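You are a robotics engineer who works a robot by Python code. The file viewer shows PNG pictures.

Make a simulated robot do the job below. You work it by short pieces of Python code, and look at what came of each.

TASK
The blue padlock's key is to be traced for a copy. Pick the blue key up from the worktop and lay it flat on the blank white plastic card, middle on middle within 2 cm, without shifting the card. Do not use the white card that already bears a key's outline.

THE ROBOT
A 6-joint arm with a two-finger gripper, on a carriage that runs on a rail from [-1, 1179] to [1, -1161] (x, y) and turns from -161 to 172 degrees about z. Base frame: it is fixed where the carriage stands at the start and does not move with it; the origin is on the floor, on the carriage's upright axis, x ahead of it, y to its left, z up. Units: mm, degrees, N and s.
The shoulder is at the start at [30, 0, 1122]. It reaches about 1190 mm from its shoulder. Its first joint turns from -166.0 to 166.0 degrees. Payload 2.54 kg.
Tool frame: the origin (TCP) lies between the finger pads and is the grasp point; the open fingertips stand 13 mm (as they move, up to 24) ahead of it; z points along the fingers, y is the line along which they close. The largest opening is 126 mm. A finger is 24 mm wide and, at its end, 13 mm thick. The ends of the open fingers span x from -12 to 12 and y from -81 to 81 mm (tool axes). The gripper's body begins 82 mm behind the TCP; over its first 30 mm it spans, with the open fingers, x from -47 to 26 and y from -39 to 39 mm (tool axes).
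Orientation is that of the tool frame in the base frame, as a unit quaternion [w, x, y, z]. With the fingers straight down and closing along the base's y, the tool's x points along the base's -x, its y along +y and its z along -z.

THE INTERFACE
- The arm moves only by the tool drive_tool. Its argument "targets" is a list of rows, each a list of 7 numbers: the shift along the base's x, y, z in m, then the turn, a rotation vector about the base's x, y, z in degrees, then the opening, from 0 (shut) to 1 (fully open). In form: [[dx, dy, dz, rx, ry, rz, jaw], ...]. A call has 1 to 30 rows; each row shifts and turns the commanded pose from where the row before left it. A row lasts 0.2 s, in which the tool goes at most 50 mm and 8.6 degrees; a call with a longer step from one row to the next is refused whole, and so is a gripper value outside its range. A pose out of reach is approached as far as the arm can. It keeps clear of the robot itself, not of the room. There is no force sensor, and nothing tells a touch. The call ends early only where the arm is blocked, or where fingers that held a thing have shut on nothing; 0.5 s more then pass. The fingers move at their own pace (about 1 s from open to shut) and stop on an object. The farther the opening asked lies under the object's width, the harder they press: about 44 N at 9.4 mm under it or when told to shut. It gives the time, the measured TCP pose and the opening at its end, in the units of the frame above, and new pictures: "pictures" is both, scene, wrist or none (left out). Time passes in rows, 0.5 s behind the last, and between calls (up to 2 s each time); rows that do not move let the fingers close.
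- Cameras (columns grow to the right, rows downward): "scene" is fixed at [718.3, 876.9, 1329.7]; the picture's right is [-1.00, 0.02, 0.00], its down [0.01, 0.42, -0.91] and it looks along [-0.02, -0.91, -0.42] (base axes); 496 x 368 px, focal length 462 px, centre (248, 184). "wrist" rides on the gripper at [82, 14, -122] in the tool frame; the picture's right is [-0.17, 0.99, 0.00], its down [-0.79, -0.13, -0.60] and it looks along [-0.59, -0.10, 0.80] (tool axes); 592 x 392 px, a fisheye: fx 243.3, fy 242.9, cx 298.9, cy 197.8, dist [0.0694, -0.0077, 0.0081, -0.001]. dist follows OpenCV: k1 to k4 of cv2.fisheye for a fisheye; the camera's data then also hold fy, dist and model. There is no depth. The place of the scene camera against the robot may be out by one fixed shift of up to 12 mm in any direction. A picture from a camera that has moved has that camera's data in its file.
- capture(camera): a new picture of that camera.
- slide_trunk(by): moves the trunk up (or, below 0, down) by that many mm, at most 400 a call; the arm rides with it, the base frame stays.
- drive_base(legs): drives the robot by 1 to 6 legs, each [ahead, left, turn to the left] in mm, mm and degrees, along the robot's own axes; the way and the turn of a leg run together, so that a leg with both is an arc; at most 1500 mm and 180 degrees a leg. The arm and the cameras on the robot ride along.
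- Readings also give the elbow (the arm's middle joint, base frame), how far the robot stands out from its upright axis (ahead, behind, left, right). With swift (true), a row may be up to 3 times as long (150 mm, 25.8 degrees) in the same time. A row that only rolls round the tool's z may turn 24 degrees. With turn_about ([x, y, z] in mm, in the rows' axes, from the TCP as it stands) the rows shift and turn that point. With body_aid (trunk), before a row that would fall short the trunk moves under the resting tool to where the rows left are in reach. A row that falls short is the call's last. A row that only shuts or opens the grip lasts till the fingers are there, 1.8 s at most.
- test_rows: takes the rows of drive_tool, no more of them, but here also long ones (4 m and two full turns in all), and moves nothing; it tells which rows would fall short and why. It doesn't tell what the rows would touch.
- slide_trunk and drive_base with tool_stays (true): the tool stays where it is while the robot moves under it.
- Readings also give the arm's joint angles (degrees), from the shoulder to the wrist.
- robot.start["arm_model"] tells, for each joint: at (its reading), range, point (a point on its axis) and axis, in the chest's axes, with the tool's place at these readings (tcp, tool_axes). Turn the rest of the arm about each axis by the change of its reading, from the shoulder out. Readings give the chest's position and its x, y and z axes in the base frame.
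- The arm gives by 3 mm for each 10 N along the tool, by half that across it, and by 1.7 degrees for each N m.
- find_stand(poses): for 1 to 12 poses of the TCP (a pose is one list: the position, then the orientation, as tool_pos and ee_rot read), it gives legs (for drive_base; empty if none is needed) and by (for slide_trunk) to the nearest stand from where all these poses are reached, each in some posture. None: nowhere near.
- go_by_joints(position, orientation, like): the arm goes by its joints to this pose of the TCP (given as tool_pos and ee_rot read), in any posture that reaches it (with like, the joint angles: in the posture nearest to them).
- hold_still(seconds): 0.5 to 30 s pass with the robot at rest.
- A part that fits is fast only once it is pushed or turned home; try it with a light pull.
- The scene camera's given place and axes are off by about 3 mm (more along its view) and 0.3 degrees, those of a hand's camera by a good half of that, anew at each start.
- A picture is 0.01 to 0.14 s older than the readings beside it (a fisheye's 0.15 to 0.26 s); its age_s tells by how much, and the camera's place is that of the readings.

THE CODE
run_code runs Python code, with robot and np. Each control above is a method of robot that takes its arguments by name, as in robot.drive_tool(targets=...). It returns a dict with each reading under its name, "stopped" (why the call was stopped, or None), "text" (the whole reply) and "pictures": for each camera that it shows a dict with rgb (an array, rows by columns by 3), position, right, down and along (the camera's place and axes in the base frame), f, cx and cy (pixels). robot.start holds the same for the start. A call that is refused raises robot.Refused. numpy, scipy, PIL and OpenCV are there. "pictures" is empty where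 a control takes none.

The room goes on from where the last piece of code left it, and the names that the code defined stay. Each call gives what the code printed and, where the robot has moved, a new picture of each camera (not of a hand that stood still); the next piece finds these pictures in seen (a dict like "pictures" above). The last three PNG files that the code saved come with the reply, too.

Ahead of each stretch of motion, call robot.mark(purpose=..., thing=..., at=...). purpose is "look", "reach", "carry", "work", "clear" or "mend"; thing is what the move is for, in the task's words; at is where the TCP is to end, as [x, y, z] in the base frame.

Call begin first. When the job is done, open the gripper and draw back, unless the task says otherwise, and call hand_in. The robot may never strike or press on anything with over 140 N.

Request:
begin()

```text
The code runs in /workdir/runs/start0.
time: 0.0
tool_pos: [480.1, 24.7, 1130.1]
ee_rot: [0.0, 0.0, 1.0, 0.0]
finger_gap: 124.8
joint angles: [-3.0, -1.0, 0.0, 119.4, 0.0, 90.0, 3.0]
elbow: [23.4, -1.9, 1568.9]
trunk travel left (down, up): [-342.0, 148.0]
robot x, y, heading: [-1.0, 1.3, 0.0]
stands out: [528.0, 237.0, 1409.0, 1392.0]
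chest position: [-0.2, -0.9, 1122.4]
chest axes: [[1.0, 0.0, 0.0], [0.0, 1.0, 0.0], [0.0, 0.0, 1.0]]
at 0 s; pictures: scene, wrist
```

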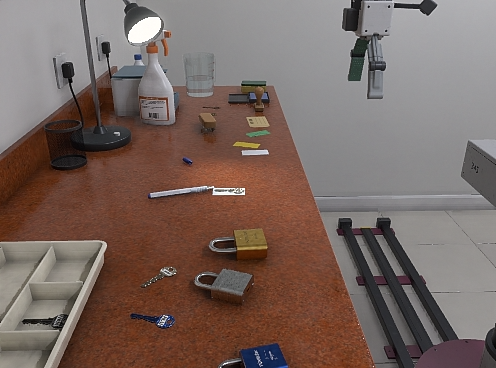

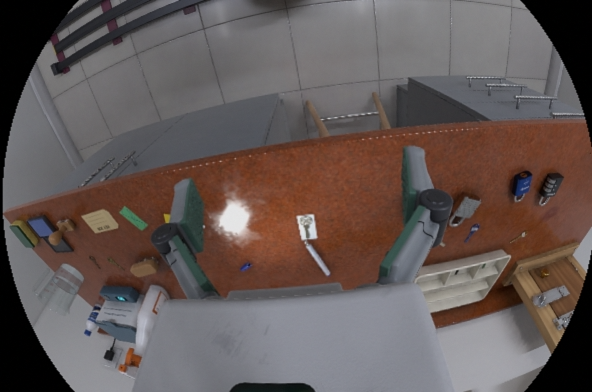

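```python
from PIL import Image
import cv2
s=robot.start
for k,v in s.items():
    if k!='pictures': print(k,':',v)
for n,p in s['pictures'].items():
    print(n,{k:v for k,v in p.items() if k!='rgb'})
    im=Image.fromarray(p['rgb']); im.resize((im.width*3,im.height*3),Image.LANCZOS).save(f'{n}0.png')
```

```text
stopped : None
text : time: 0.0
tool_pos: [480.1, 24.7, 1130.1]
ee_rot: [0.0, 0.0, 1.0, 0.0]
finger_gap: 124.8
joint angles: [-3.0, -1.0, 0.0, 119.4, 0.0, 90.0, 3.0]
elbow: [23.4, -1.9, 1568.9]
trunk travel left (down, up): [-342.0, 148.0]
robot x, y, heading: [-1.0, 1.3, 0.0]
stands out: [528.0, 237.0, 1409.0, 1392.0]
chest position: [-0.2, -0.9, 1122.4]
chest axes: [[1.0, 0.0, 0.0], [0.0, 1.0, 0.0], [0.0, 0.0, 1.0]]
time : 0.0
tool_pos : [480.1, 24.7, 1130.1]
ee_rot : [0.0, 0.0, 1.0, 0.0]
finger_gap : 124.8
joint angles : [-3.0, -1.0, 0.0, 119.4, 0.0, 90.0, 3.0]
elbow : [23.4, -1.9, 1568.9]
trunk travel left (down, up) : [-342.0, 148.0]
robot x, y, heading : [-1.0, 1.3, 0.0]
stands out : [528.0, 237.0, 1409.0, 1392.0]
chest position : [-0.2, -0.9, 1122.4]
chest axes : [[1.0, 0.0, 0.0], [0.0, 1.0, 0.0], [0.0, 0.0, 1.0]]
arm_model : {'at': [-3.02, -1.05, 0.0, 119.39, 0.0, 90.0, 3.02], 'range': [[-164.0, 164.0], [-52.0, 84.0], [0.0, 0.0], [28.0, 167.0], [-164.0, 164.0], [-115.0, 115.0], [-172.0, 172.0]], 'point': [[30.0, 0.0, -178.0], [30.0, 0.0, 0.0], [27.6, -0.1, 134.1], [21.9, -0.4, 447.1], [381.0, 18.5, 244.5], [480.9, 23.8, 244.5], [480.9, 23.8, 179.5]], 'axis': [[0.0, 0.0, -1.0], [0.0, 0.0, 0.0], [0.0, 0.0, 0.0], [0.0, 0.0, 0.0], [0.9986, 0.0527, 0.0], [-0.0527, 0.9986, -0.0001], [0.0, -0.0001, -1.0]], 'slides': [False, False, False, False, False, False, False], 'tcp': [480.9, 23.8, 8.8], 'tool_axes': [[-1.0, 0.0, 0.0], [0.0, 1.0, -0.0001], [0.0, -0.0001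, -1.0]]}
scene {'position': array([ 718.3,  876.9, 1329.7]), 'right': array([-0.9997,  0.0236,  0.    ]), 'down': array([ 0.0098,  0.4157, -0.9094]), 'along': array([-0.0215, -0.9092, -0.4159]), 'f': 461.6, 'cx': 248.0, 'cy': 184.0, 'age_s': 0.104}
wrist {'position': array([ 398.5,   37.5, 1252.3]), 'right': array([1.661e-01, 9.861e-01, 8.000e-04]), 'down': array([ 0.7905, -0.1336,  0.5977]), 'along': array([ 0.5896, -0.0986, -0.8016]), 'f': 243.3, 'cx': 298.9, 'cy': 197.8, 'fy': 242.9, 'dist': array([ 0.0694, -0.0077,  0.0081, -0.001 ]), 'model': 'fisheye', 'age_s': 0.165}
at 0 s; pictures: scene0.png, wrist0.png
```

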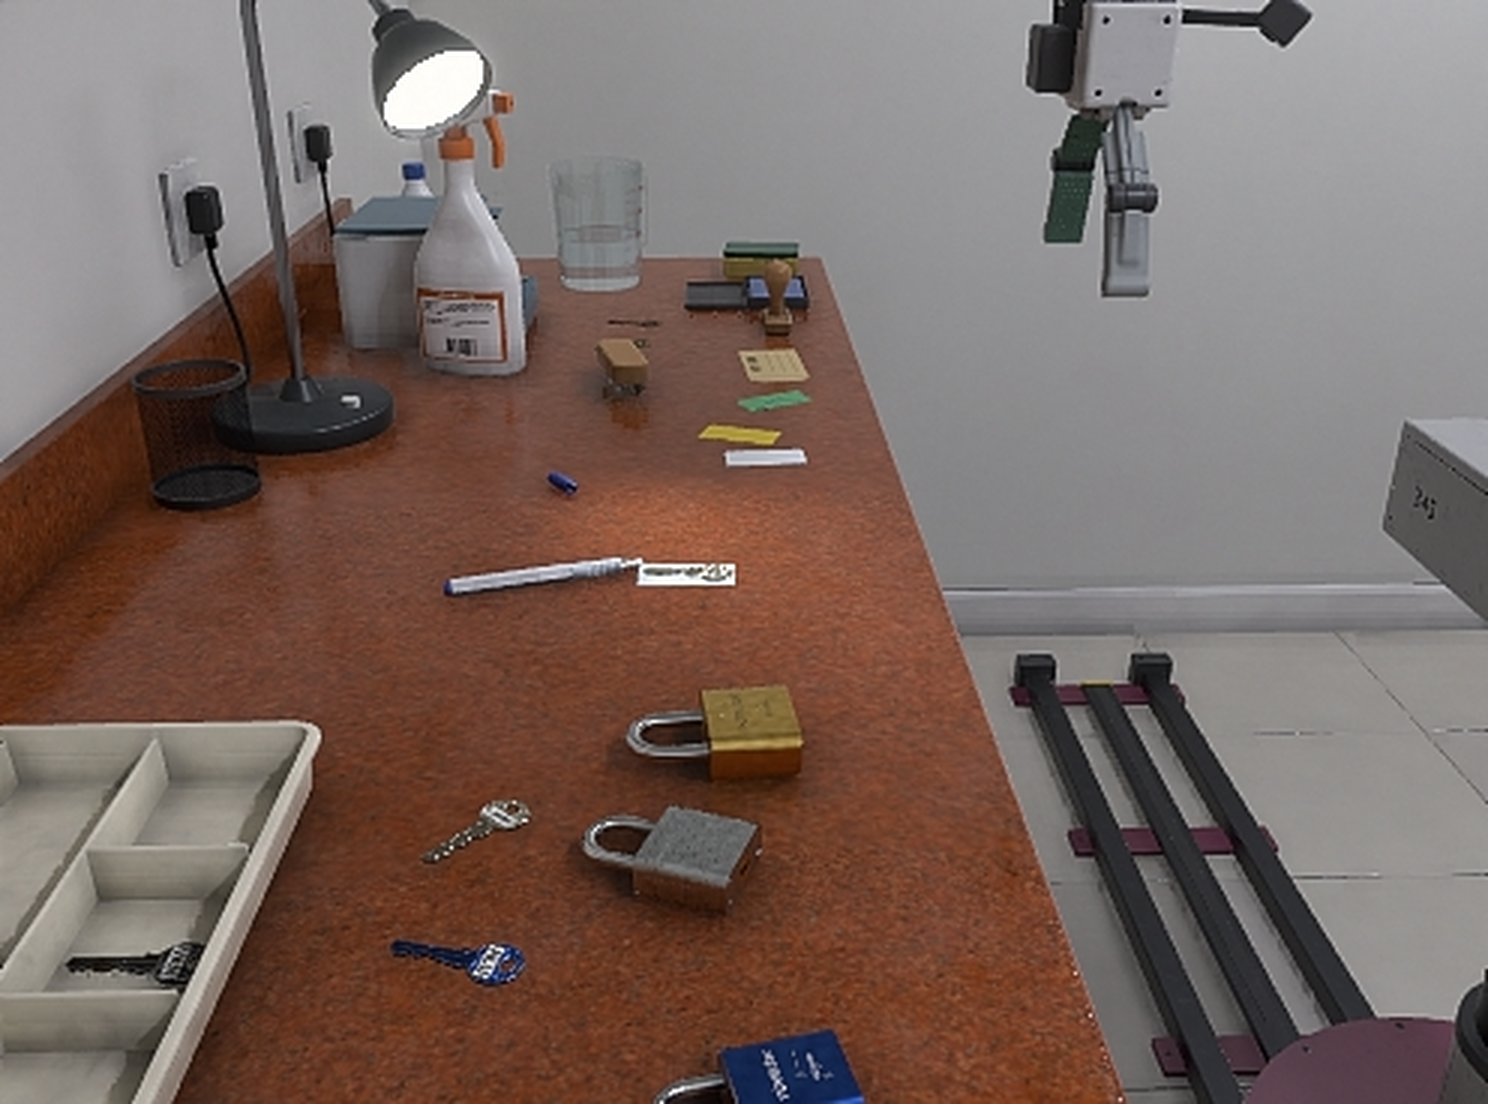

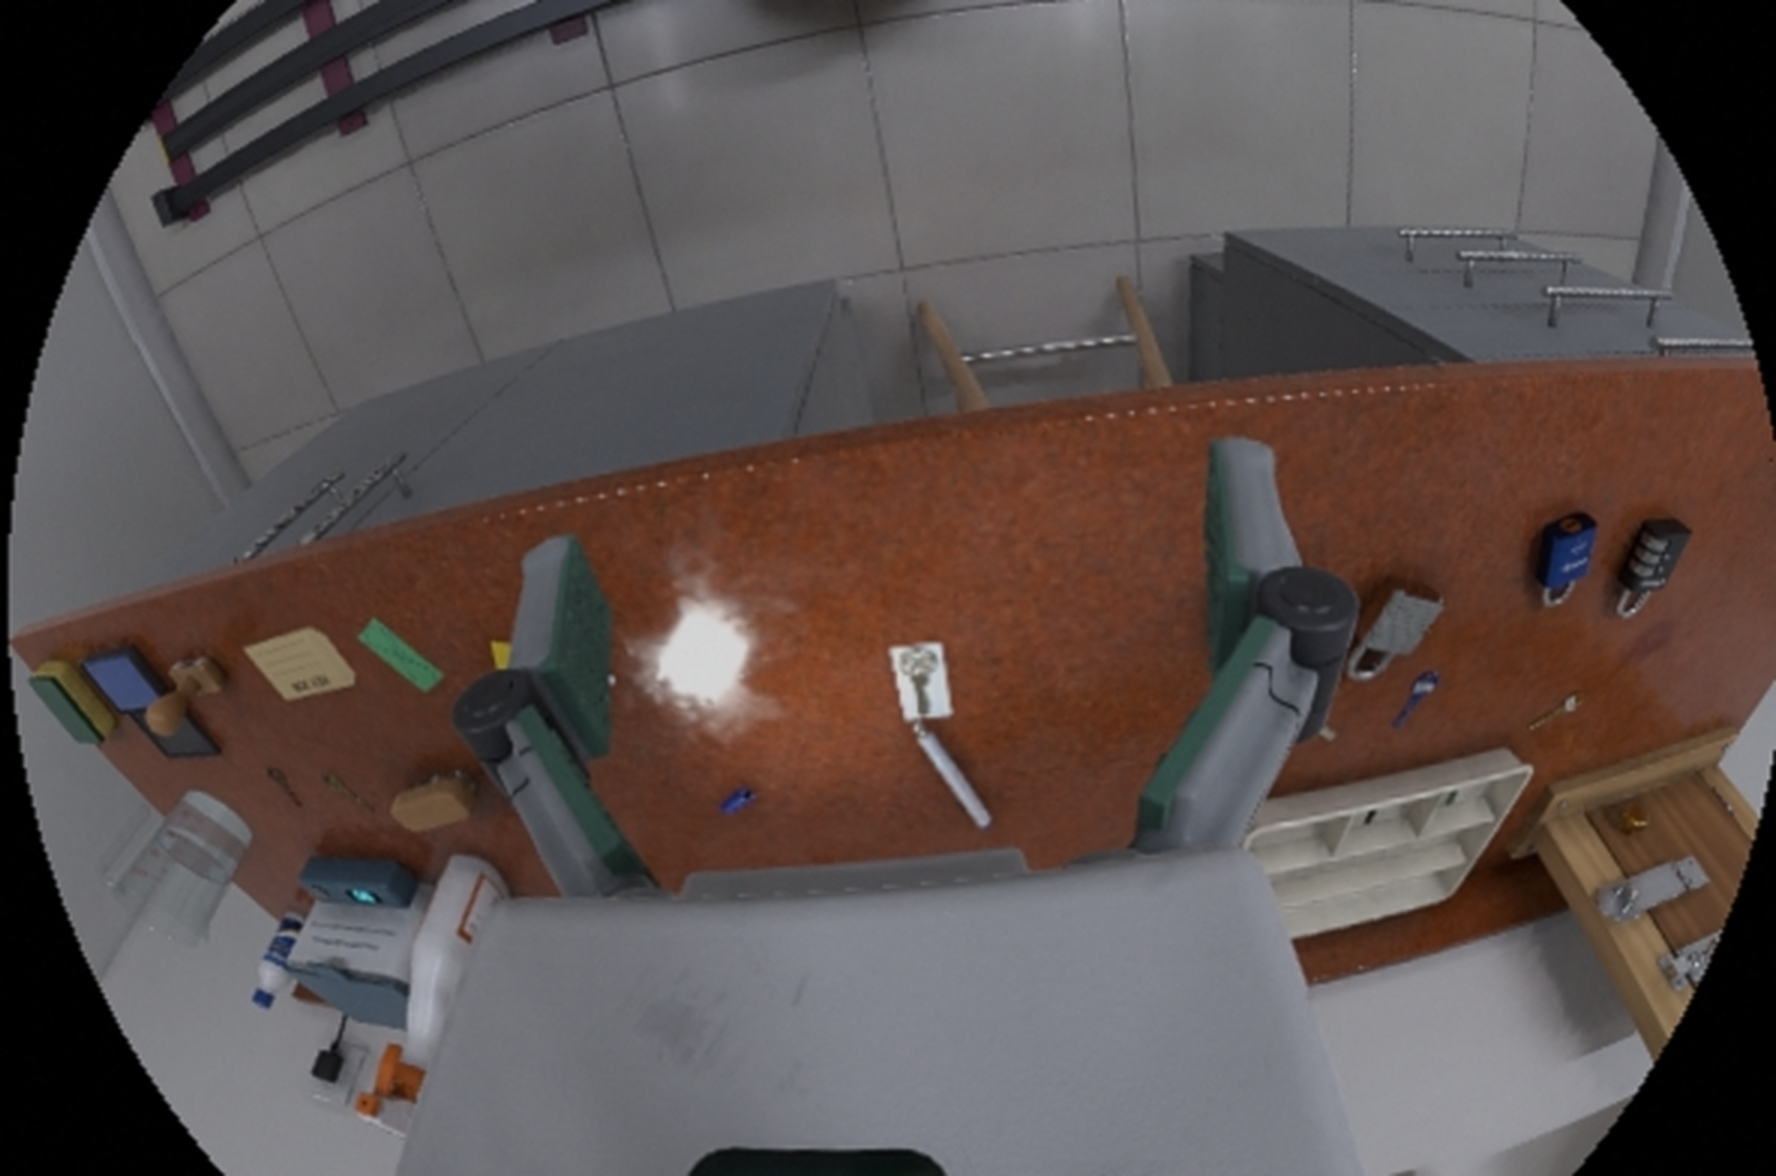

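```python
from scipy.spatial.transform import Rotation as Rot
def ray(p,u,v):
    if p.get('model')=='fisheye':
        K=np.array([[p['f'],0,p['cx']],[0,p['fy'],p['cy']],[0,0,1.]])
        xy=cv2.fisheye.undistortPoints(np.array([[[u,v]]],float),K,np.array(p['dist'],float))[0,0]
    else:
        xy=((u-p['cx'])/p['f'],(v-p['cy'])/p['f'])
    d=np.array(p['right'])*xy[0]+np.array(p['down'])*xy[1]+np.array(p['along'])
    return np.array(p['position'],float),d/np.linalg.norm(d)
def proj(p,X):
    X=np.atleast_2d(np.array(X,float))-np.array(p['position'])
    c=np.stack([X@np.array(p['right']),X@np.array(p['down']),X@np.array(p['along'])],1)
    if p.get('model')=='fisheye':
        r=np.hypot(c[:,0],c[:,1]); th=np.arctan2(r,c[:,2]); k=p['dist']
        td=th*(1+k[0]*th**2+k[1]*th**4+k[2]*th**6+k[3]*th**8)
        return np.stack([p['cx']+p['f']*td*c[:,0]/r,p['cy']+p['fy']*td*c[:,1]/r],1)
    return np.stack([p['cx']+p['f']*c[:,0]/c[:,2],p['cy']+p['f']*c[:,1]/c[:,2]],1)
def tri(rs):
    A=np.zeros((3,3));b=np.zeros(3)
    for o,d in rs:
        M=np.eye(3)-np.outer(d,d);A+=M;b+=M@o
    X=np.linalg.solve(A,b)
    return X,[round(float(np.linalg.norm(np.cross(X-o,d))),1) for o,d in rs]
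def onz(p,u,v,z):
    o,d=ray(p,u,v);return o+d*(z-o[2])/d[2]
def crop(p,u0,v0,u1,v1,k,name,grid=10):
    from PIL import ImageDraw
    im=Image.fromarray(p['rgb']).crop((u0,v0,u1,v1)).resize(((u1-u0)*k,(v1-v0)*k),Image.BICUBIC)
    d=ImageDraw.Draw(im)
    for u in range((u0//grid+1)*grid,u1,grid):
        x=(u-u0+.5)*k; d.line([x,0,x,8],fill='yellow'); d.text((x+2,8),str(u),fill='yellow')
    for v in range((v0//grid+1)*grid,v1,grid):
        y=(v-v0+.5)*k; d.line([0,y,8,y],fill='yellow'); d.text((10,y-5),str(v),fill='yellow')
    im.save(name)
S0=s['pictures']['scene'];W0=s['pictures']['wrist']
f3=lambda a,b:((a+.5)/3-.5,(b+.5)/3-.5)
pairs={'keyhead':((497,965),(1426,686)),'keytip':((392,946),(1399,726)),'cap':((563,483),(738,801)),'pen end':((449,588),(987,824)),'traced':((687,574),(921,681)),'green':((774,400),(401,655)),'tag':((773,365),(300,664)),'silver tip':((425,859),(1333,737))}
for n,(a,b) in pairs.items():
    print(n,*tri([ray(S0,*f3(*a)),ray(W0,*f3(*b))]))
crop(S0,115,255,195,340,12,'a.png')
crop(S0,200,120,290,205,12,'b.png')
crop(W0,440,190,540,270,10,'c.png')
```

```text
keyhead [815.86177898 388.96025331 903.63145517] [2.3, 2.3]
keytip [863.13712441 378.00102788 903.71142326] [4.7, 4.7]
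cap [ 836.92791425 -164.59298373  910.57115784] [6.9, 6.9]
pen end [896.52398977  25.84005718 910.79076974] [6.1, 6.1]
traced [734.05345724  -4.29388152 905.60353446] [6.4, 6.4]
green [ 655.88494069 -379.53921769  907.41153322] [8.4, 8.4]
tag [ 652.07883619 -498.08127426  905.58033082] [8.6, 8.6]
silver tip [860.17811745 314.19211679 903.64118965] [4.7, 4.7]
at 0 s; pictures: a.png, b.png, c.png
```

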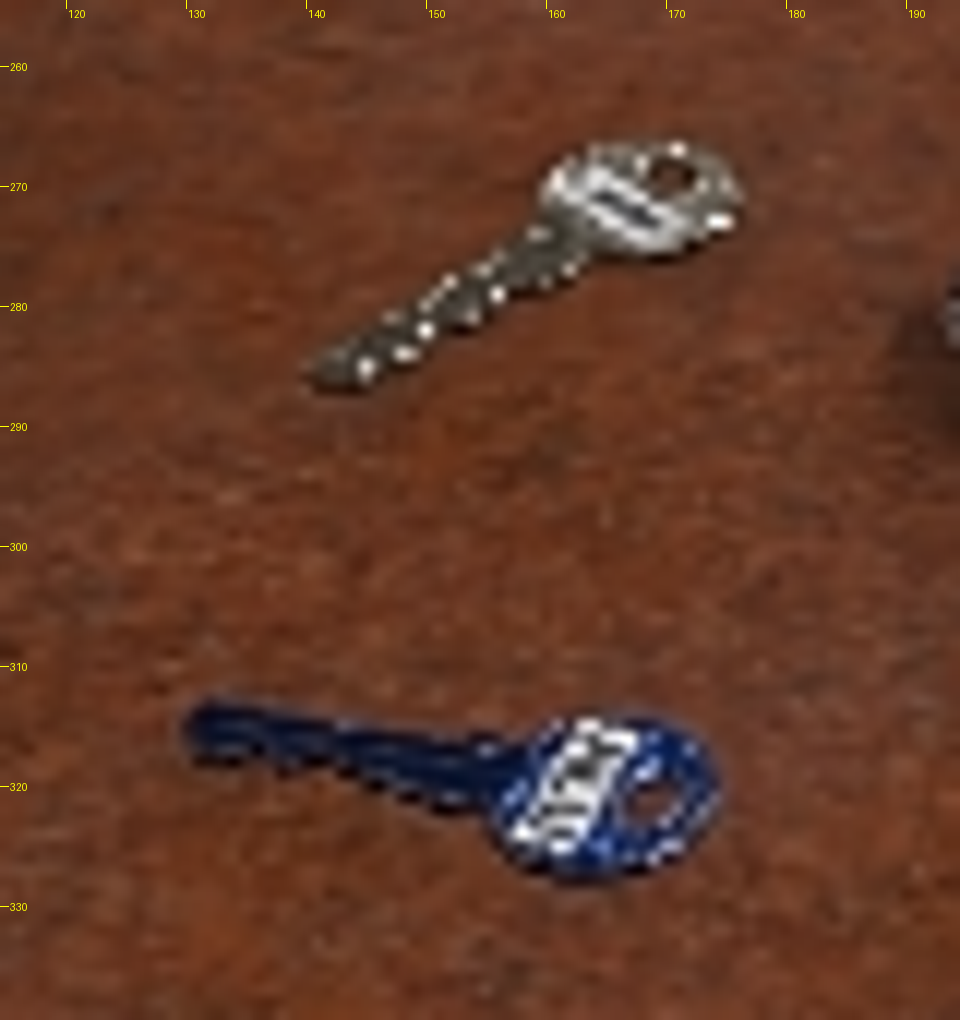

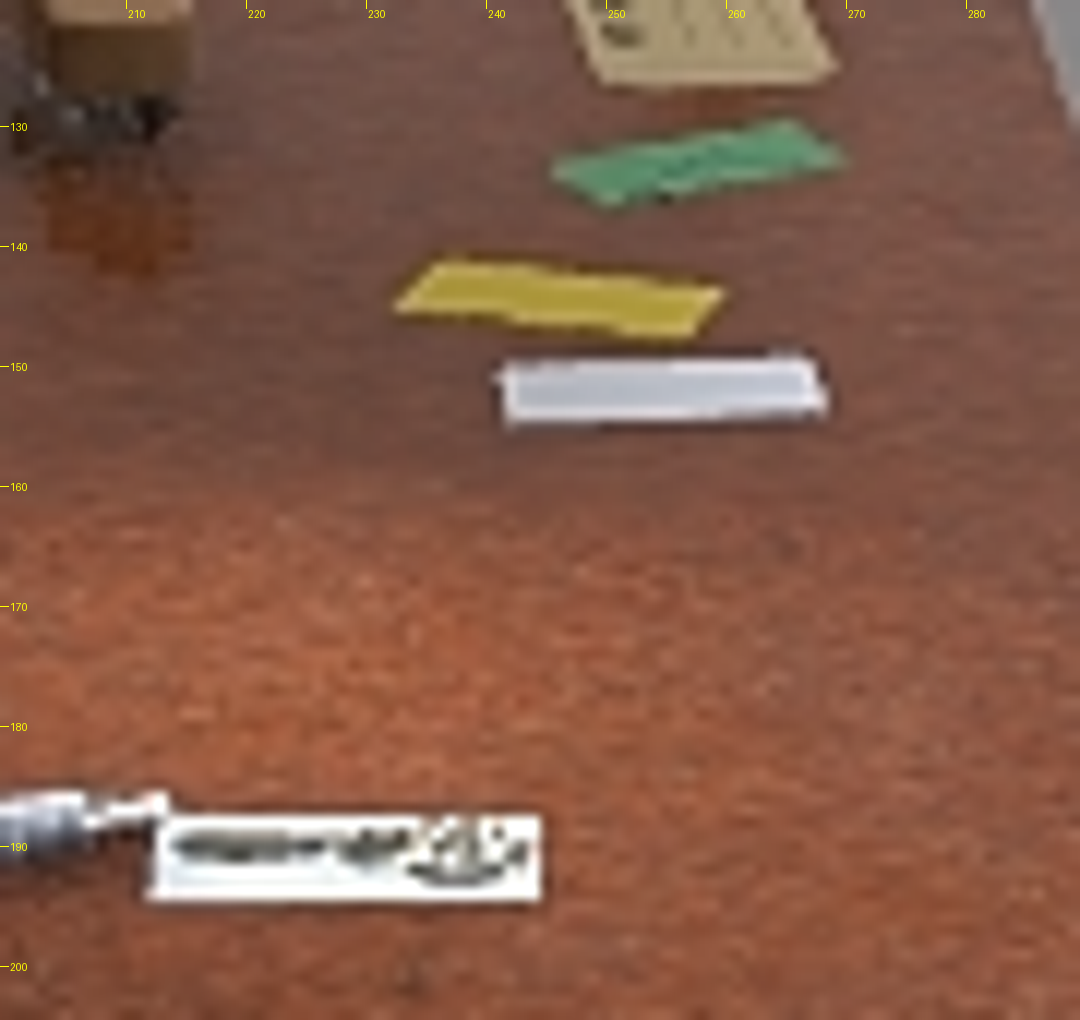

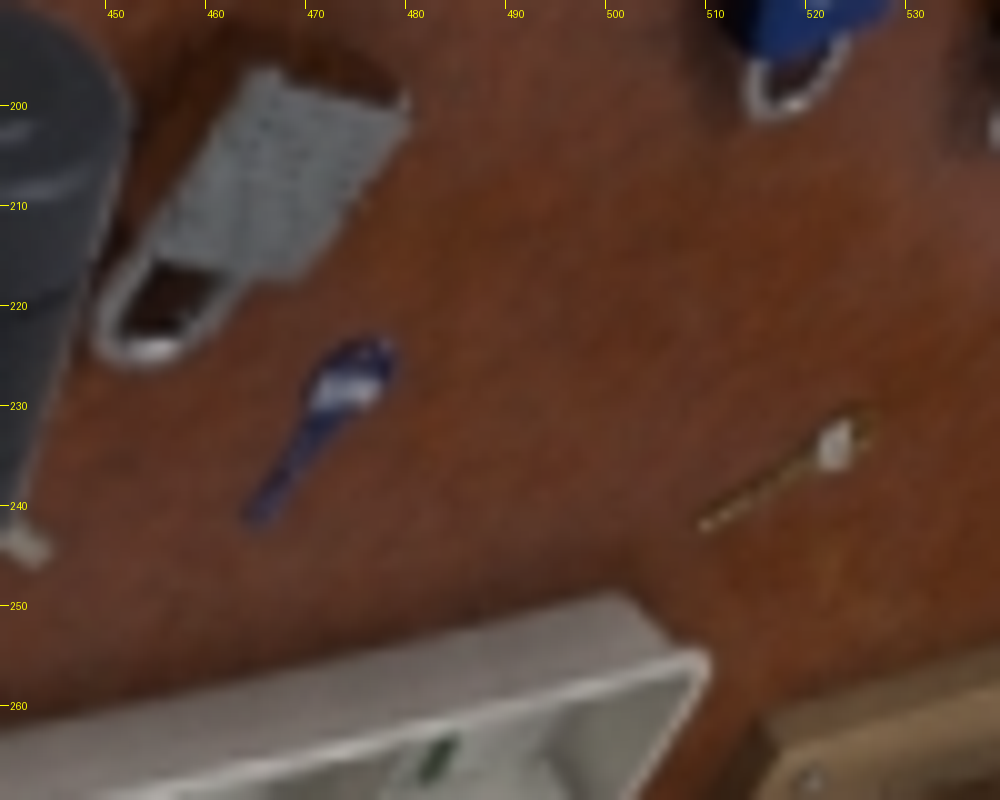

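```python
from scipy.optimize import least_squares
for z in (900,905):
    print('z',z)
    print(' key scene',onz(S0,164.7,320.8,z+2).round(1),onz(S0,130,315,z+2).round(1))
    print(' key wrist',onz(W0,474.6,227.5,z+2).round(1),onz(W0,465,242,z+2).round(1))
    print(' card',[onz(S0,*q,z).round(0) for q in [(241.3,149.5),(267,149),(268.5,154),(241.6,154.8)]])
    print(' traced',[onz(S0,*q,z).round(0) for q in [(212.5,187.5),(244.5,187.5),(244.5,194.5),(211.7,194.5)]], onz(W0,*f3(921,681),z))
print('tray',tri([ray(S0,*f3(316,730)),ray(W0,*f3(1250,835))]))
o,d=ray(W0,234,217); P=onz(W0,234,217,903); d2=d*np.array([1,1,-1])
print('lamp',tri([(P,d2),ray(S0,145,30)]))
print(robot.test_rows(targets=[[.336,.364,-.11,0,0,-13,.4],[0,0,-.095,0,0,0,.4],[0,0,.08,0,0,0,.4],[-.15,-.63,0,0,0,13,.4],[0,0,-.08,0,0,0,.4]])['text'])
crop(S0,335,20,405,110,10,'a.png')
crop(W0,140,165,230,300,8,'b.png')
crop(W0,370,135,460,290,7,'c.png')
```

```text
z 900
 key scene [819.3 383.8 902. ] [868.6 371.  902. ]
 key wrist [811.3 387.8 902. ] [858.6 375.5 902. ]
 card [array([ 709., -285.,  900.]), array([ 640., -287.,  900.]), array([ 638., -249.,  900.]), array([ 708., -245.,  900.])]
 traced [array([775., -46., 900.]), array([704., -44., 900.]), array([705.,  -9., 900.]), array([775., -10., 900.])] [731.01445557  -2.51110245 900.        ]
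z 905
 key scene [818.1 389.5 907. ] [866.8 376.9 907. ]
 key wrist [805.4 382.8 907. ] [852.1 370.7 907. ]
 card [array([ 709., -271.,  905.]), array([ 641., -273.,  905.]), array([ 639., -236.,  905.]), array([ 709., -232.,  905.])]
 traced [array([774., -35., 905.]), array([704., -33., 905.]), array([705.,   1., 905.]), array([774.,  -0., 905.])] [726.29526092  -1.94324689 905.        ]
tray (array([929.10877623, 242.84385916, 935.45082424]), [3.7, 3.7])
lamp (array([ 933.51986879, -291.03684138, 1208.08468894]), [5.5, 5.5])
every row is in reach
at 0 s; pictures: scene, wrist, a.png, b.png, c.png
```

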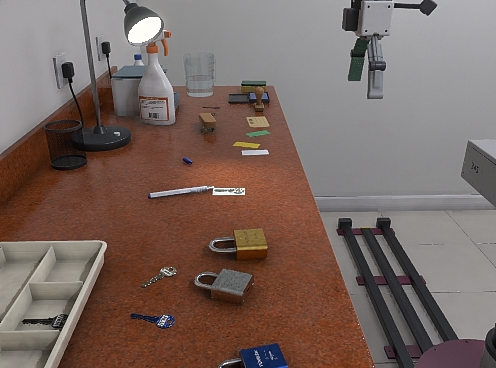

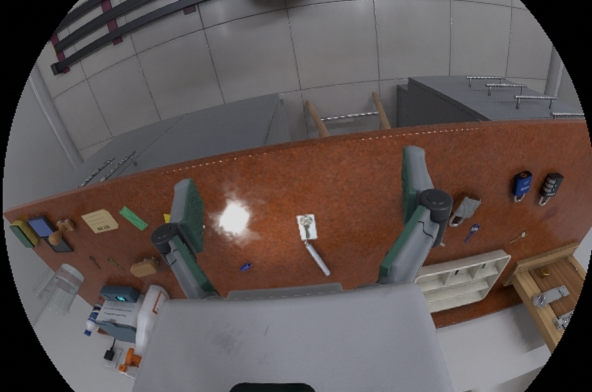

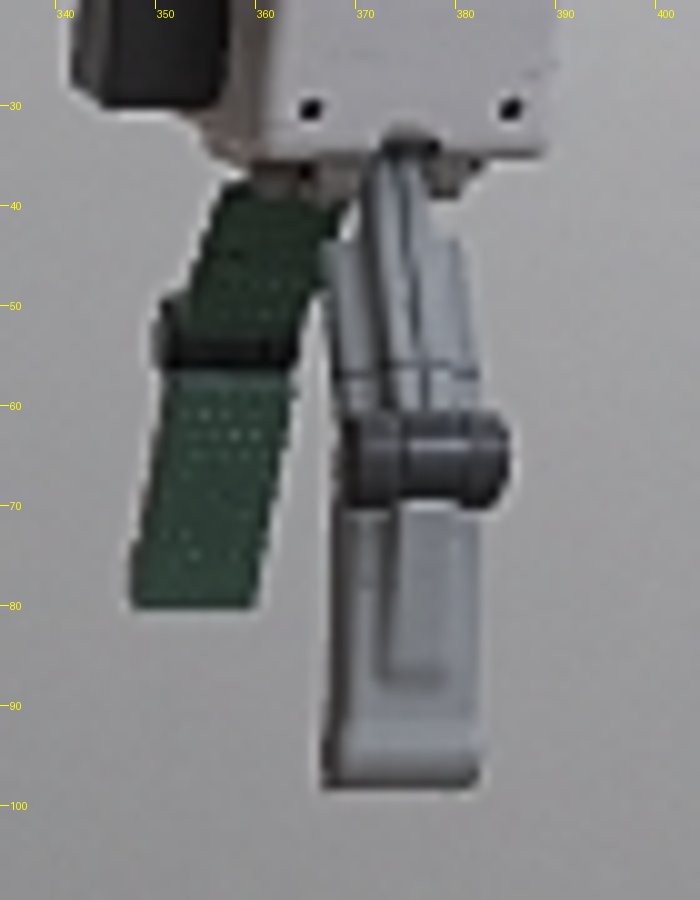

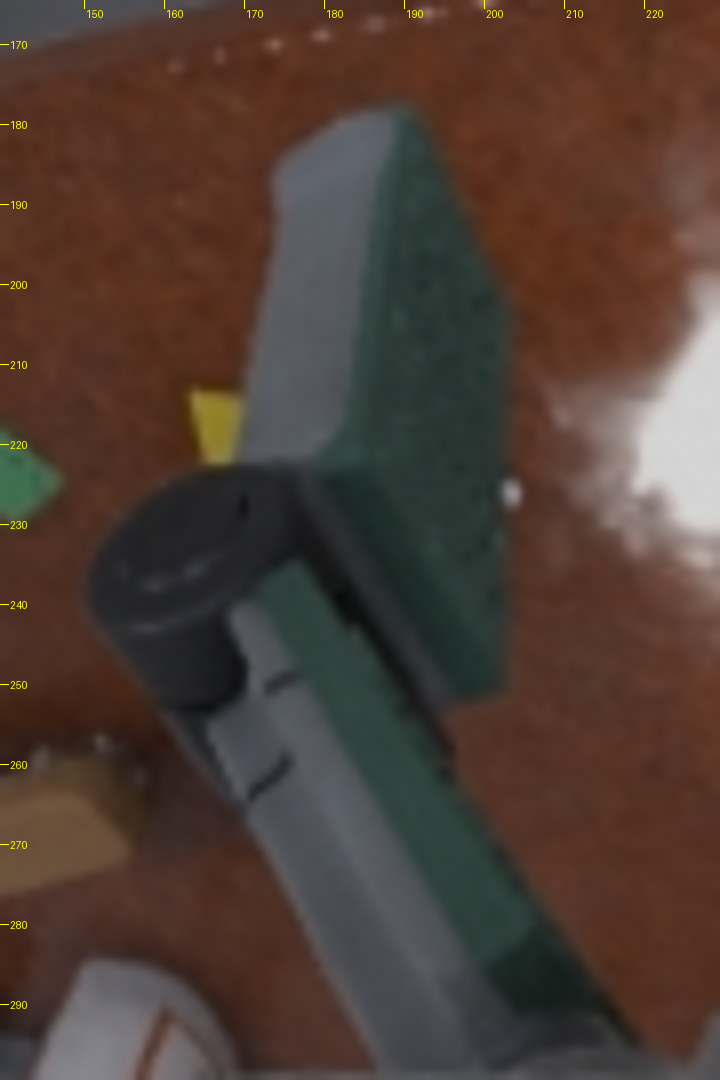

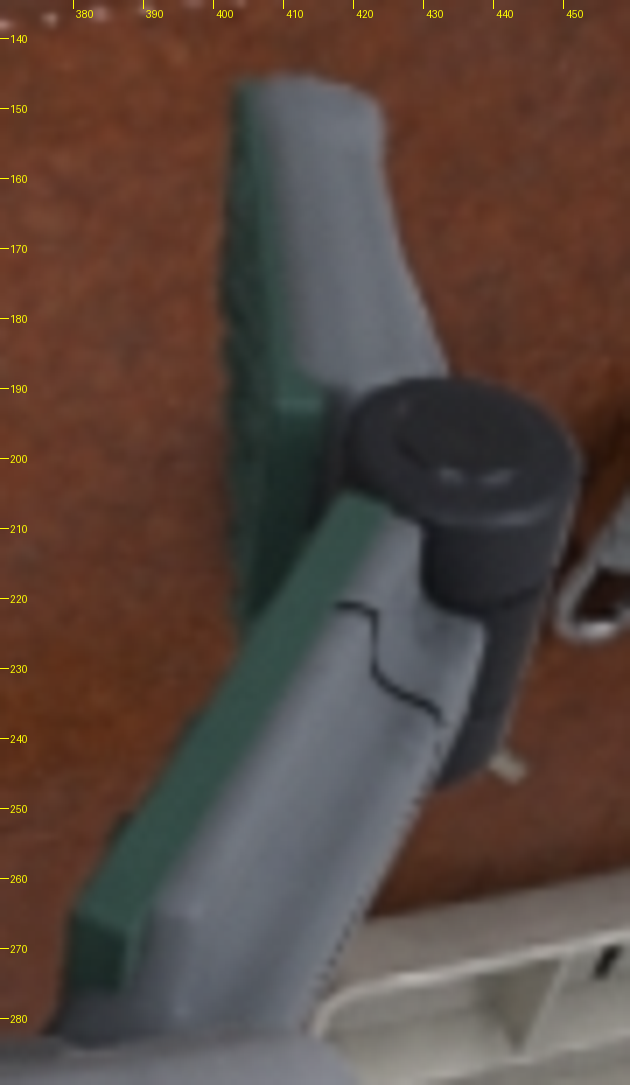

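```python
cmd={'p':np.array(s['tool_pos'],float),'yaw':0.0,'jaw':1.0}
def ease(t): return t*t*(3-2*t)
def rows_to(p,yaw=None,jaw=None,n=10):
    p=np.array(p,float); yaw=cmd['yaw'] if yaw is None else yaw; jaw=cmd['jaw'] if jaw is None else jaw
    e=ease(np.linspace(0,1,n+1)); rows=[]
    for i in range(n):
        w=e[i+1]-e[i]; d=(p-cmd['p'])*w/1000
        rows.append([*map(float,d),0,0,float((yaw-cmd['yaw'])*w),float(cmd['jaw']+(jaw-cmd['jaw'])*min(1,(i+1)/(max(1,n-3))))])
    cmd.update(p=p,yaw=yaw,jaw=jaw); return rows
robot.mark(purpose='reach',thing='blue key',at=[813,387,925])
r1=robot.drive_tool(targets=rows_to([813,387,995],-14.5,0.32,n=17))
print(r1['text'])
W1=robot.capture(camera='wrist')['pictures']['wrist']; S1=robot.capture(camera='scene')['pictures']['scene']
crop(W1,220,70,380,230,7,'a.png')
crop(S1,100,180,240,340,7,'b.png')
```

```text
time: 3.9
tool_pos: [813.4, 386.7, 994.8]
ee_rot: [0.001, 0.124, 0.992, -0.002]
finger_gap: 38.3
joint angles: [-26.3, 58.4, 0.0, 107.6, -0.2, 90.1, 40.5]
elbow: [370.7, 172.7, 1357.3]
joints allow a turn about the tool's z of: [130.0, -210.0]
trunk travel left (down, up): [-342.0, 148.0]
robot x, y, heading: [-1.0, 1.3, 0.0]
stands out: [865.0, 238.0, 1409.0, 1392.0]
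chest position: [-0.2, -0.9, 1122.4]
chest axes: [[1.0, 0.0, 0.0], [0.0, 1.0, 0.0], [0.0, 0.0, 1.0]]
at 4 s; pictures: scene, wrist, a.png, b.png
```

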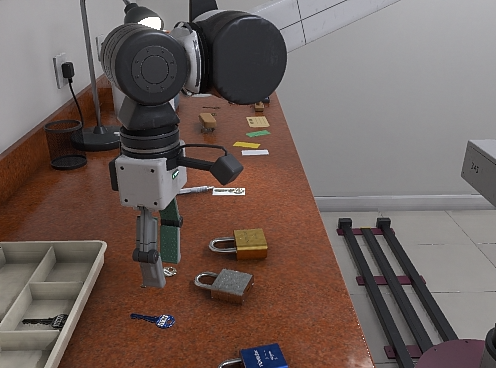

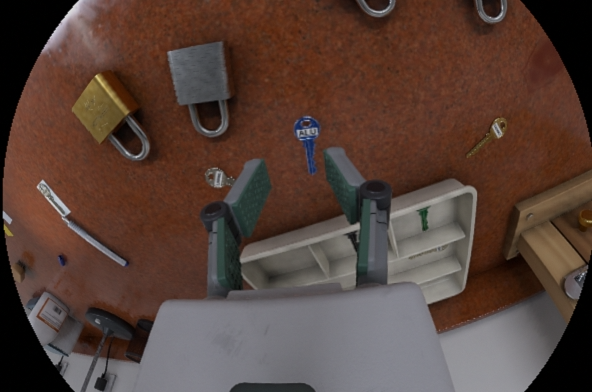

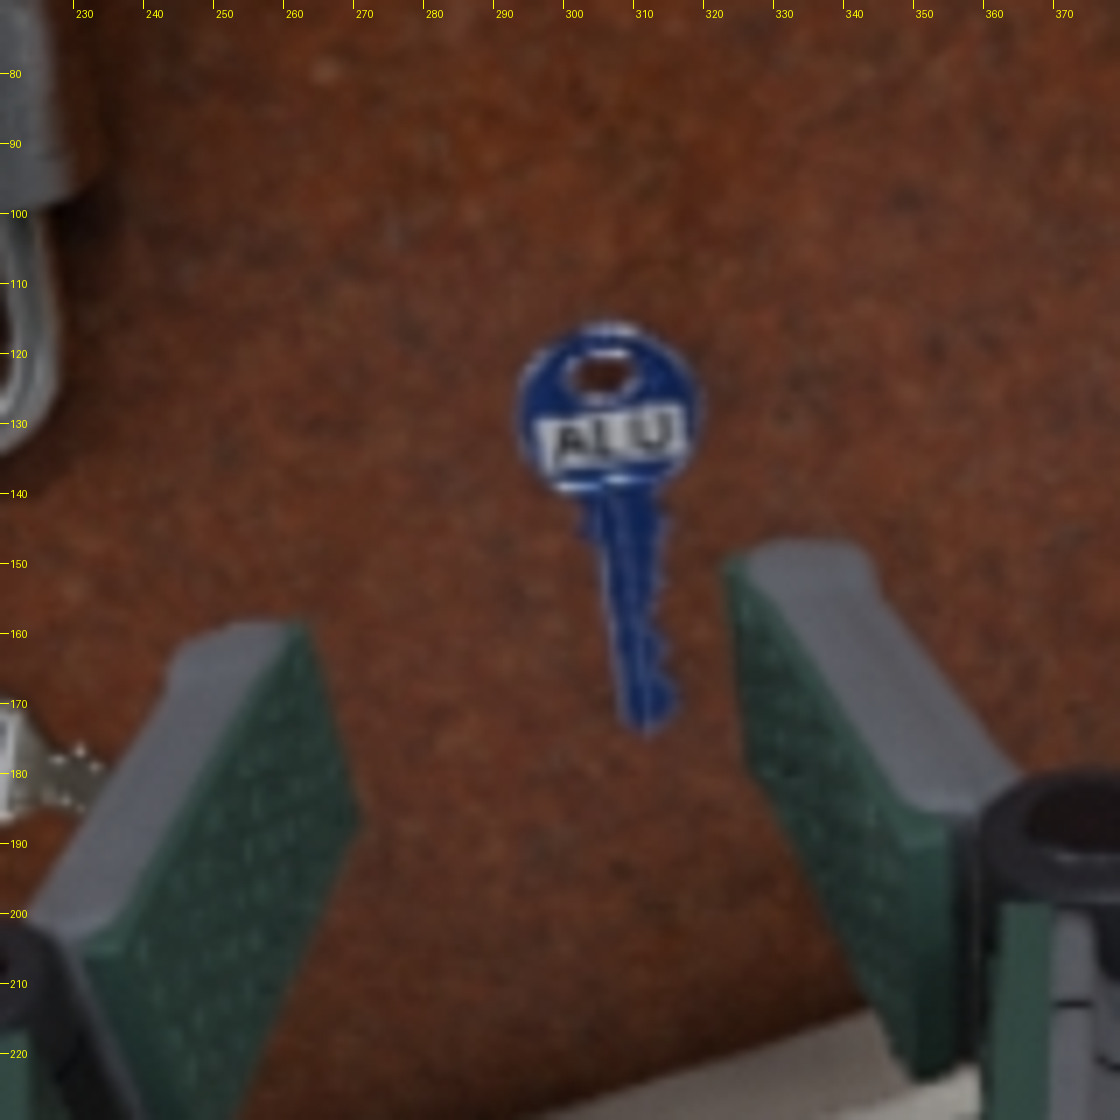

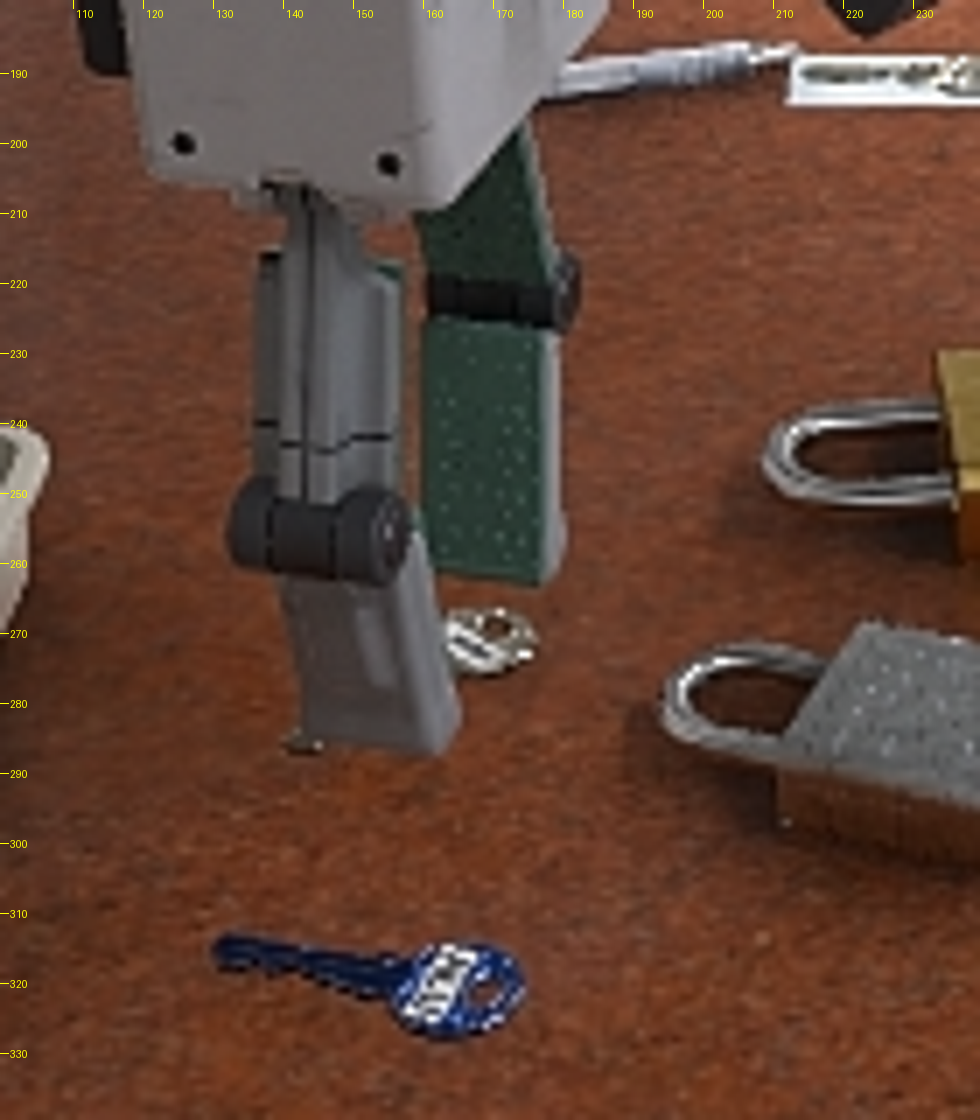

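```python
def toolR(r):
    q=r['ee_rot'];return Rot.from_quat([q[1],q[2],q[3],q[0]]).as_matrix()
def ontool(p,r,u,v,x):
    o,d=ray(p,u,v);R=toolR(r);o=R.T@(o-np.array(r['tool_pos']));d=R.T@d
    return (o+d*(x-o[0])/d[0]).round(1)
print('open',ontool(W0,s,191,177.5,12),ontool(W0,s,203.3,202,-12),ontool(W0,s,402.7,145.7,12),ontool(W0,s,400.7,175,-12))
print('open top',ontool(W0,s,186,223,12),ontool(W0,s,202,251,-12),ontool(W0,s,409.5,192,12))
print('38',ontool(W1,r1,263,158.3,12),ontool(W1,r1,271,186,-12),ontool(W1,r1,323,149,12),ontool(W1,r1,326,178,-12))
print('38 top',ontool(W1,r1,237,205,12),ontool(W1,r1,349,189,12),ontool(W1,r1,349,224,-12))
print('label',tri([ray(W0,474.3,228.3),ray(W1,306.8,132)]),tri([ray(S0,162.4,320),ray(W1,306.8,132)]))
print('tip',tri([ray(W0,465,242.3),ray(W1,312,174.5)]),tri([ray(S0,129.7,315),ray(W1,312,174.5)]))
def ortho(p,z,x0,x1,y0,y1,res=0.5):
    xs=np.arange(x0,x1,res);ys=np.arange(y0,y1,res)
    X,Y=np.meshgrid(xs,ys,indexing='ij')
    uv=proj(p,np.stack([X.ravel(),Y.ravel(),np.full(X.size,z)],1)).astype(np.float32)
    return cv2.remap(p['rgb'],uv[:,0].reshape(X.shape),uv[:,1].reshape(X.shape),cv2.INTER_CUBIC)
for z in (898,900,902,904):
    a=onz(W1,293.3,129,z);b=onz(W1,319.8,126.5,z);c=onz(W1,305.3,115.3,z);t=onz(W1,312,174.5,z)
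    print(z,((a+b)/2).round(1),np.linalg.norm(a-b).round(1),c.round(1),t.round(1),np.linalg.norm(c-t).round(1),np.degrees(np.arctan2(*(t-c)[[1,0]])).round(1))
Image.fromarray(np.vstack([ortho(p,901,640,920,-100,620,0.6) for p in (W0,W1,S0)])).save('a.png')
```

```text
open [ 12.  -73.7  12.5] [-12.  -75.4  16. ] [12.  67.4 12.5] [-12.   68.6  15.5]
open top [ 12.  -57.4 -36.1] [-12.  -59.8 -33.9] [ 12.   53.4 -34.7]
38 [ 12.  -23.4  23.1] [-12.  -23.6  24.9] [12.  17.2 23.3] [-12.   16.8  25.2]
38 top [ 12.  -31.1 -26.2] [ 12.   26.  -25.4] [-12.   25.2 -24.9]
label (array([817.91283794, 391.47571383, 898.3816864 ]), [0.3, 0.3]) (array([817.28960401, 392.50594624, 909.42058678]), [3.5, 3.5])
tip (array([863.0848704 , 378.36086119, 899.42825207]), [0.1, 0.1]) (array([863.73815754, 378.5014978 , 905.74062329]), [3.9, 3.9])
898 [813.7 393.  898. ] 25.1 [802.  396.8 898. ] [863.8 378.1 898. ] 64.6 -16.8
900 [813.  393.3 900. ] 24.9 [801.4 397.  900. ] [862.7 378.5 900. ] 64.0 -16.8
902 [812.3 393.5 902. ] 24.6 [800.8 397.2 902. ] [861.5 378.9 902. ] 63.4 -16.8
904 [811.6 393.8 904. ] 24.4 [800.2 397.4 904. ] [860.3 379.3 904. ] 62.8 -16.8
at 4 s; pictures: a.png
```

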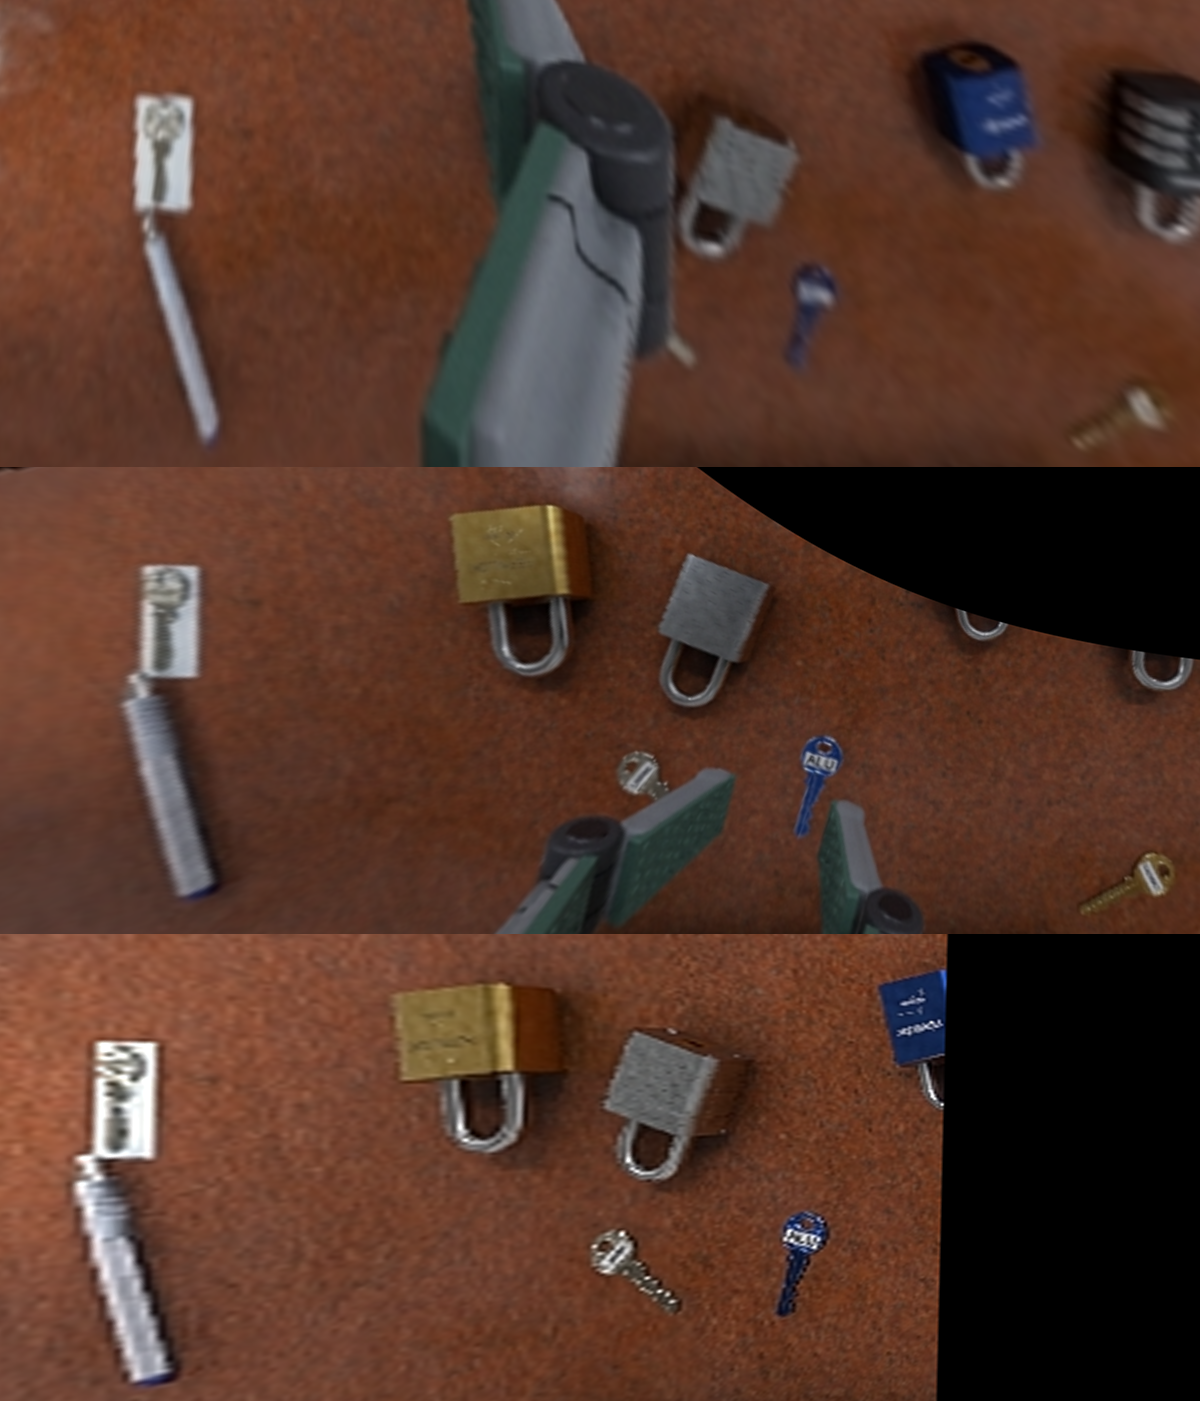

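```python
def hp(im,s1=1.0,s2=6):
    g=np.log(im.astype(np.float32).sum(2)+30)
    return cv2.GaussianBlur(g,(0,0),s1)-cv2.GaussianBlur(g,(0,0),s2)
def istop(im):
    f=cv2.GaussianBlur(im.astype(np.float32),(0,0),1.5)
    return (f[...,0]>1.35*f[...,1])&(f[...,0]>55)
def match(pa,pb,z,box,res=0.8,h=24,m=14,step=24,s1=1.5,thr=.5):
    A=ortho(pa,z,*box,res);B=ortho(pb,z,*box,res);a=hp(A,s1,s1*5);b=hp(B,s1,s1*5)
    k=np.ones((9,9),np.uint8);ma=cv2.erode(istop(A).astype(np.uint8),k);mb=cv2.erode(istop(B).astype(np.uint8),k);out=[]
    for i in range(h+m,a.shape[0]-h-m,step):
        for j in range(h+m,a.shape[1]-h-m,step):
            if ma[i-h:i+h+1,j-h:j+h+1].mean()<.995 or mb[i-h:i+h+1,j-h:j+h+1].mean()<.99: continue
            c=cv2.matchTemplate(b[i-h-m:i+h+m+1,j-h-m:j+h+m+1],a[i-h:i+h+1,j-h:j+h+1],cv2.TM_CCOEFF_NORMED)
            y,x=np.unravel_index(c.argmax(),c.shape)
            if c.max()<thr or min(y,x)==0 or y==c.shape[0]-1 or x==c.shape[1]-1: continue
            dy=.5*(c[y-1,x]-c[y+1,x])/(c[y-1,x]-2*c[y,x]+c[y+1,x]);dx=.5*(c[y,x-1]-c[y,x+1])/(c[y,x-1]-2*c[y,x]+c[y,x+1])
            Pa=np.array([box[0]+i*res,box[2]+j*res,z]);Pb=Pa+np.array([(y+dy-m)*res,(x+dx-m)*res,0])
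            out.append((proj(pa,Pa)[0],proj(pb,Pb)[0],Pa,Pb-Pa,c.max()))
    return out
m01=match(W1,W0,900,(560,960,-50,650),res=1.0,s1=2,thr=.45)
m1s=match(W1,S0,904,(560,960,50,480),res=1.0,s1=1.5,m=22,thr=.45)
for M in (m01,m1s):
    print(len(M))
    for q in M[::max(1,len(M)//20)]: print(q[2],q[3].round(1),round(q[4],2))
```

```text
69
[646.  60. 900.] [-1.2 -2.8  0. ] 0.46
[646. 132. 900.] [-0.4 -3.3  0. ] 0.95
[670.  84. 900.] [-0.3 -3.3  0. ] 0.97
[694.  60. 900.] [-0.4 -3.3  0. ] 0.96
[694. 132. 900.] [-0.5 -3.4  0. ] 0.94
[718. 108. 900.] [-0.5 -3.5  0. ] 0.95
[742.  84. 900.] [-0.6 -3.5  0. ] 0.95
[742. 420. 900.] [-10.    3.2   0. ] 0.76
[766. 108. 900.] [-1.  -3.4  0. ] 0.94
[766. 420. 900.] [-1.4 -4.2  0. ] 0.76
[790.  84. 900.] [-0.8 -3.7  0. ] 0.9
[790. 444. 900.] [-1.6 -4.4  0. ] 0.77
[790. 516. 900.] [-1.3 -4.9  0. ] 0.68
[814.  84. 900.] [-0.6 -3.7  0. ] 0.89
[814. 444. 900.] [-1.6 -4.1  0. ] 0.83
[814. 516. 900.] [-1.9 -5.3  0. ] 0.72
[838.  60. 900.] [-1.2 -2.3  0. ] 0.58
[838. 132. 900.] [-0.8 -3.8  0. ] 0.88
[838. 516. 900.] [-1.9 -5.3  0. ] 0.79
[838. 588. 900.] [-2.1 -4.5  0. ] 0.78
[862. 468. 900.] [-2.1 -4.7  0. ] 0.67
[862. 540. 900.] [-1.7 -5.3  0. ] 0.51
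[886. 492. 900.] [-4.2 -5.2  0. ] 0.49
27
[750. 120. 904.] [  6.4 -20.7   0. ] 0.85
[750. 408. 904.] [ 2.9 -5.7  0. ] 0.84
[774. 120. 904.] [  7.7 -20.5   0. ] 0.85
[774. 432. 904.] [ 3.9 -4.1  0. ] 0.86
[798.  96. 904.] [  8.9 -21.3   0. ] 0.81
[798. 120. 904.] [  9.1 -20.1   0. ] 0.82
[798. 144. 904.] [  9.  -18.7   0. ] 0.83
[798. 168. 904.] [  8.5 -17.4   0. ] 0.85
[822.  96. 904.] [ 10.4 -21.    0. ] 0.81
[822. 120. 904.] [ 10.4 -19.9   0. ] 0.81
[822. 144. 904.] [ 10.2 -18.6   0. ] 0.84
[822. 168. 904.] [  9.9 -17.7   0. ] 0.86
[822. 192. 904.] [  9.2 -16.1   0. ] 0.86
[822. 216. 904.] [  9.1 -15.    0. ] 0.84
[846.  96. 904.] [ 11.3 -21.1   0. ] 0.78
[846. 120. 904.] [ 11.4 -19.7   0. ] 0.82
[846. 144. 904.] [ 11.2 -18.5   0. ] 0.85
[846. 168. 904.] [ 10.9 -17.7   0. ] 0.86
[846. 192. 904.] [ 10.5 -16.    0. ] 0.8
[870.  96. 904.] [ 12.9 -21.3   0. ] 0.7
[870. 120. 904.] [ 12.5 -20.    0. ] 0.81
[870. 144. 904.] [ 12.2 -18.6   0. ] 0.81
[870. 168. 904.] [ 11.8 -17.2   0. ] 0.81
[894.  96. 904.] [ 14.2 -21.1   0. ] 0.73
[894. 120. 904.] [ 13.6 -19.6   0. ] 0.8
[894. 144. 904.] [ 13.8 -18.6   0. ] 0.83
[894. 168. 904.] [ 13.2 -16.8   0. ] 0.76
at 4 s; pictures: none, as the robot has not moved
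```

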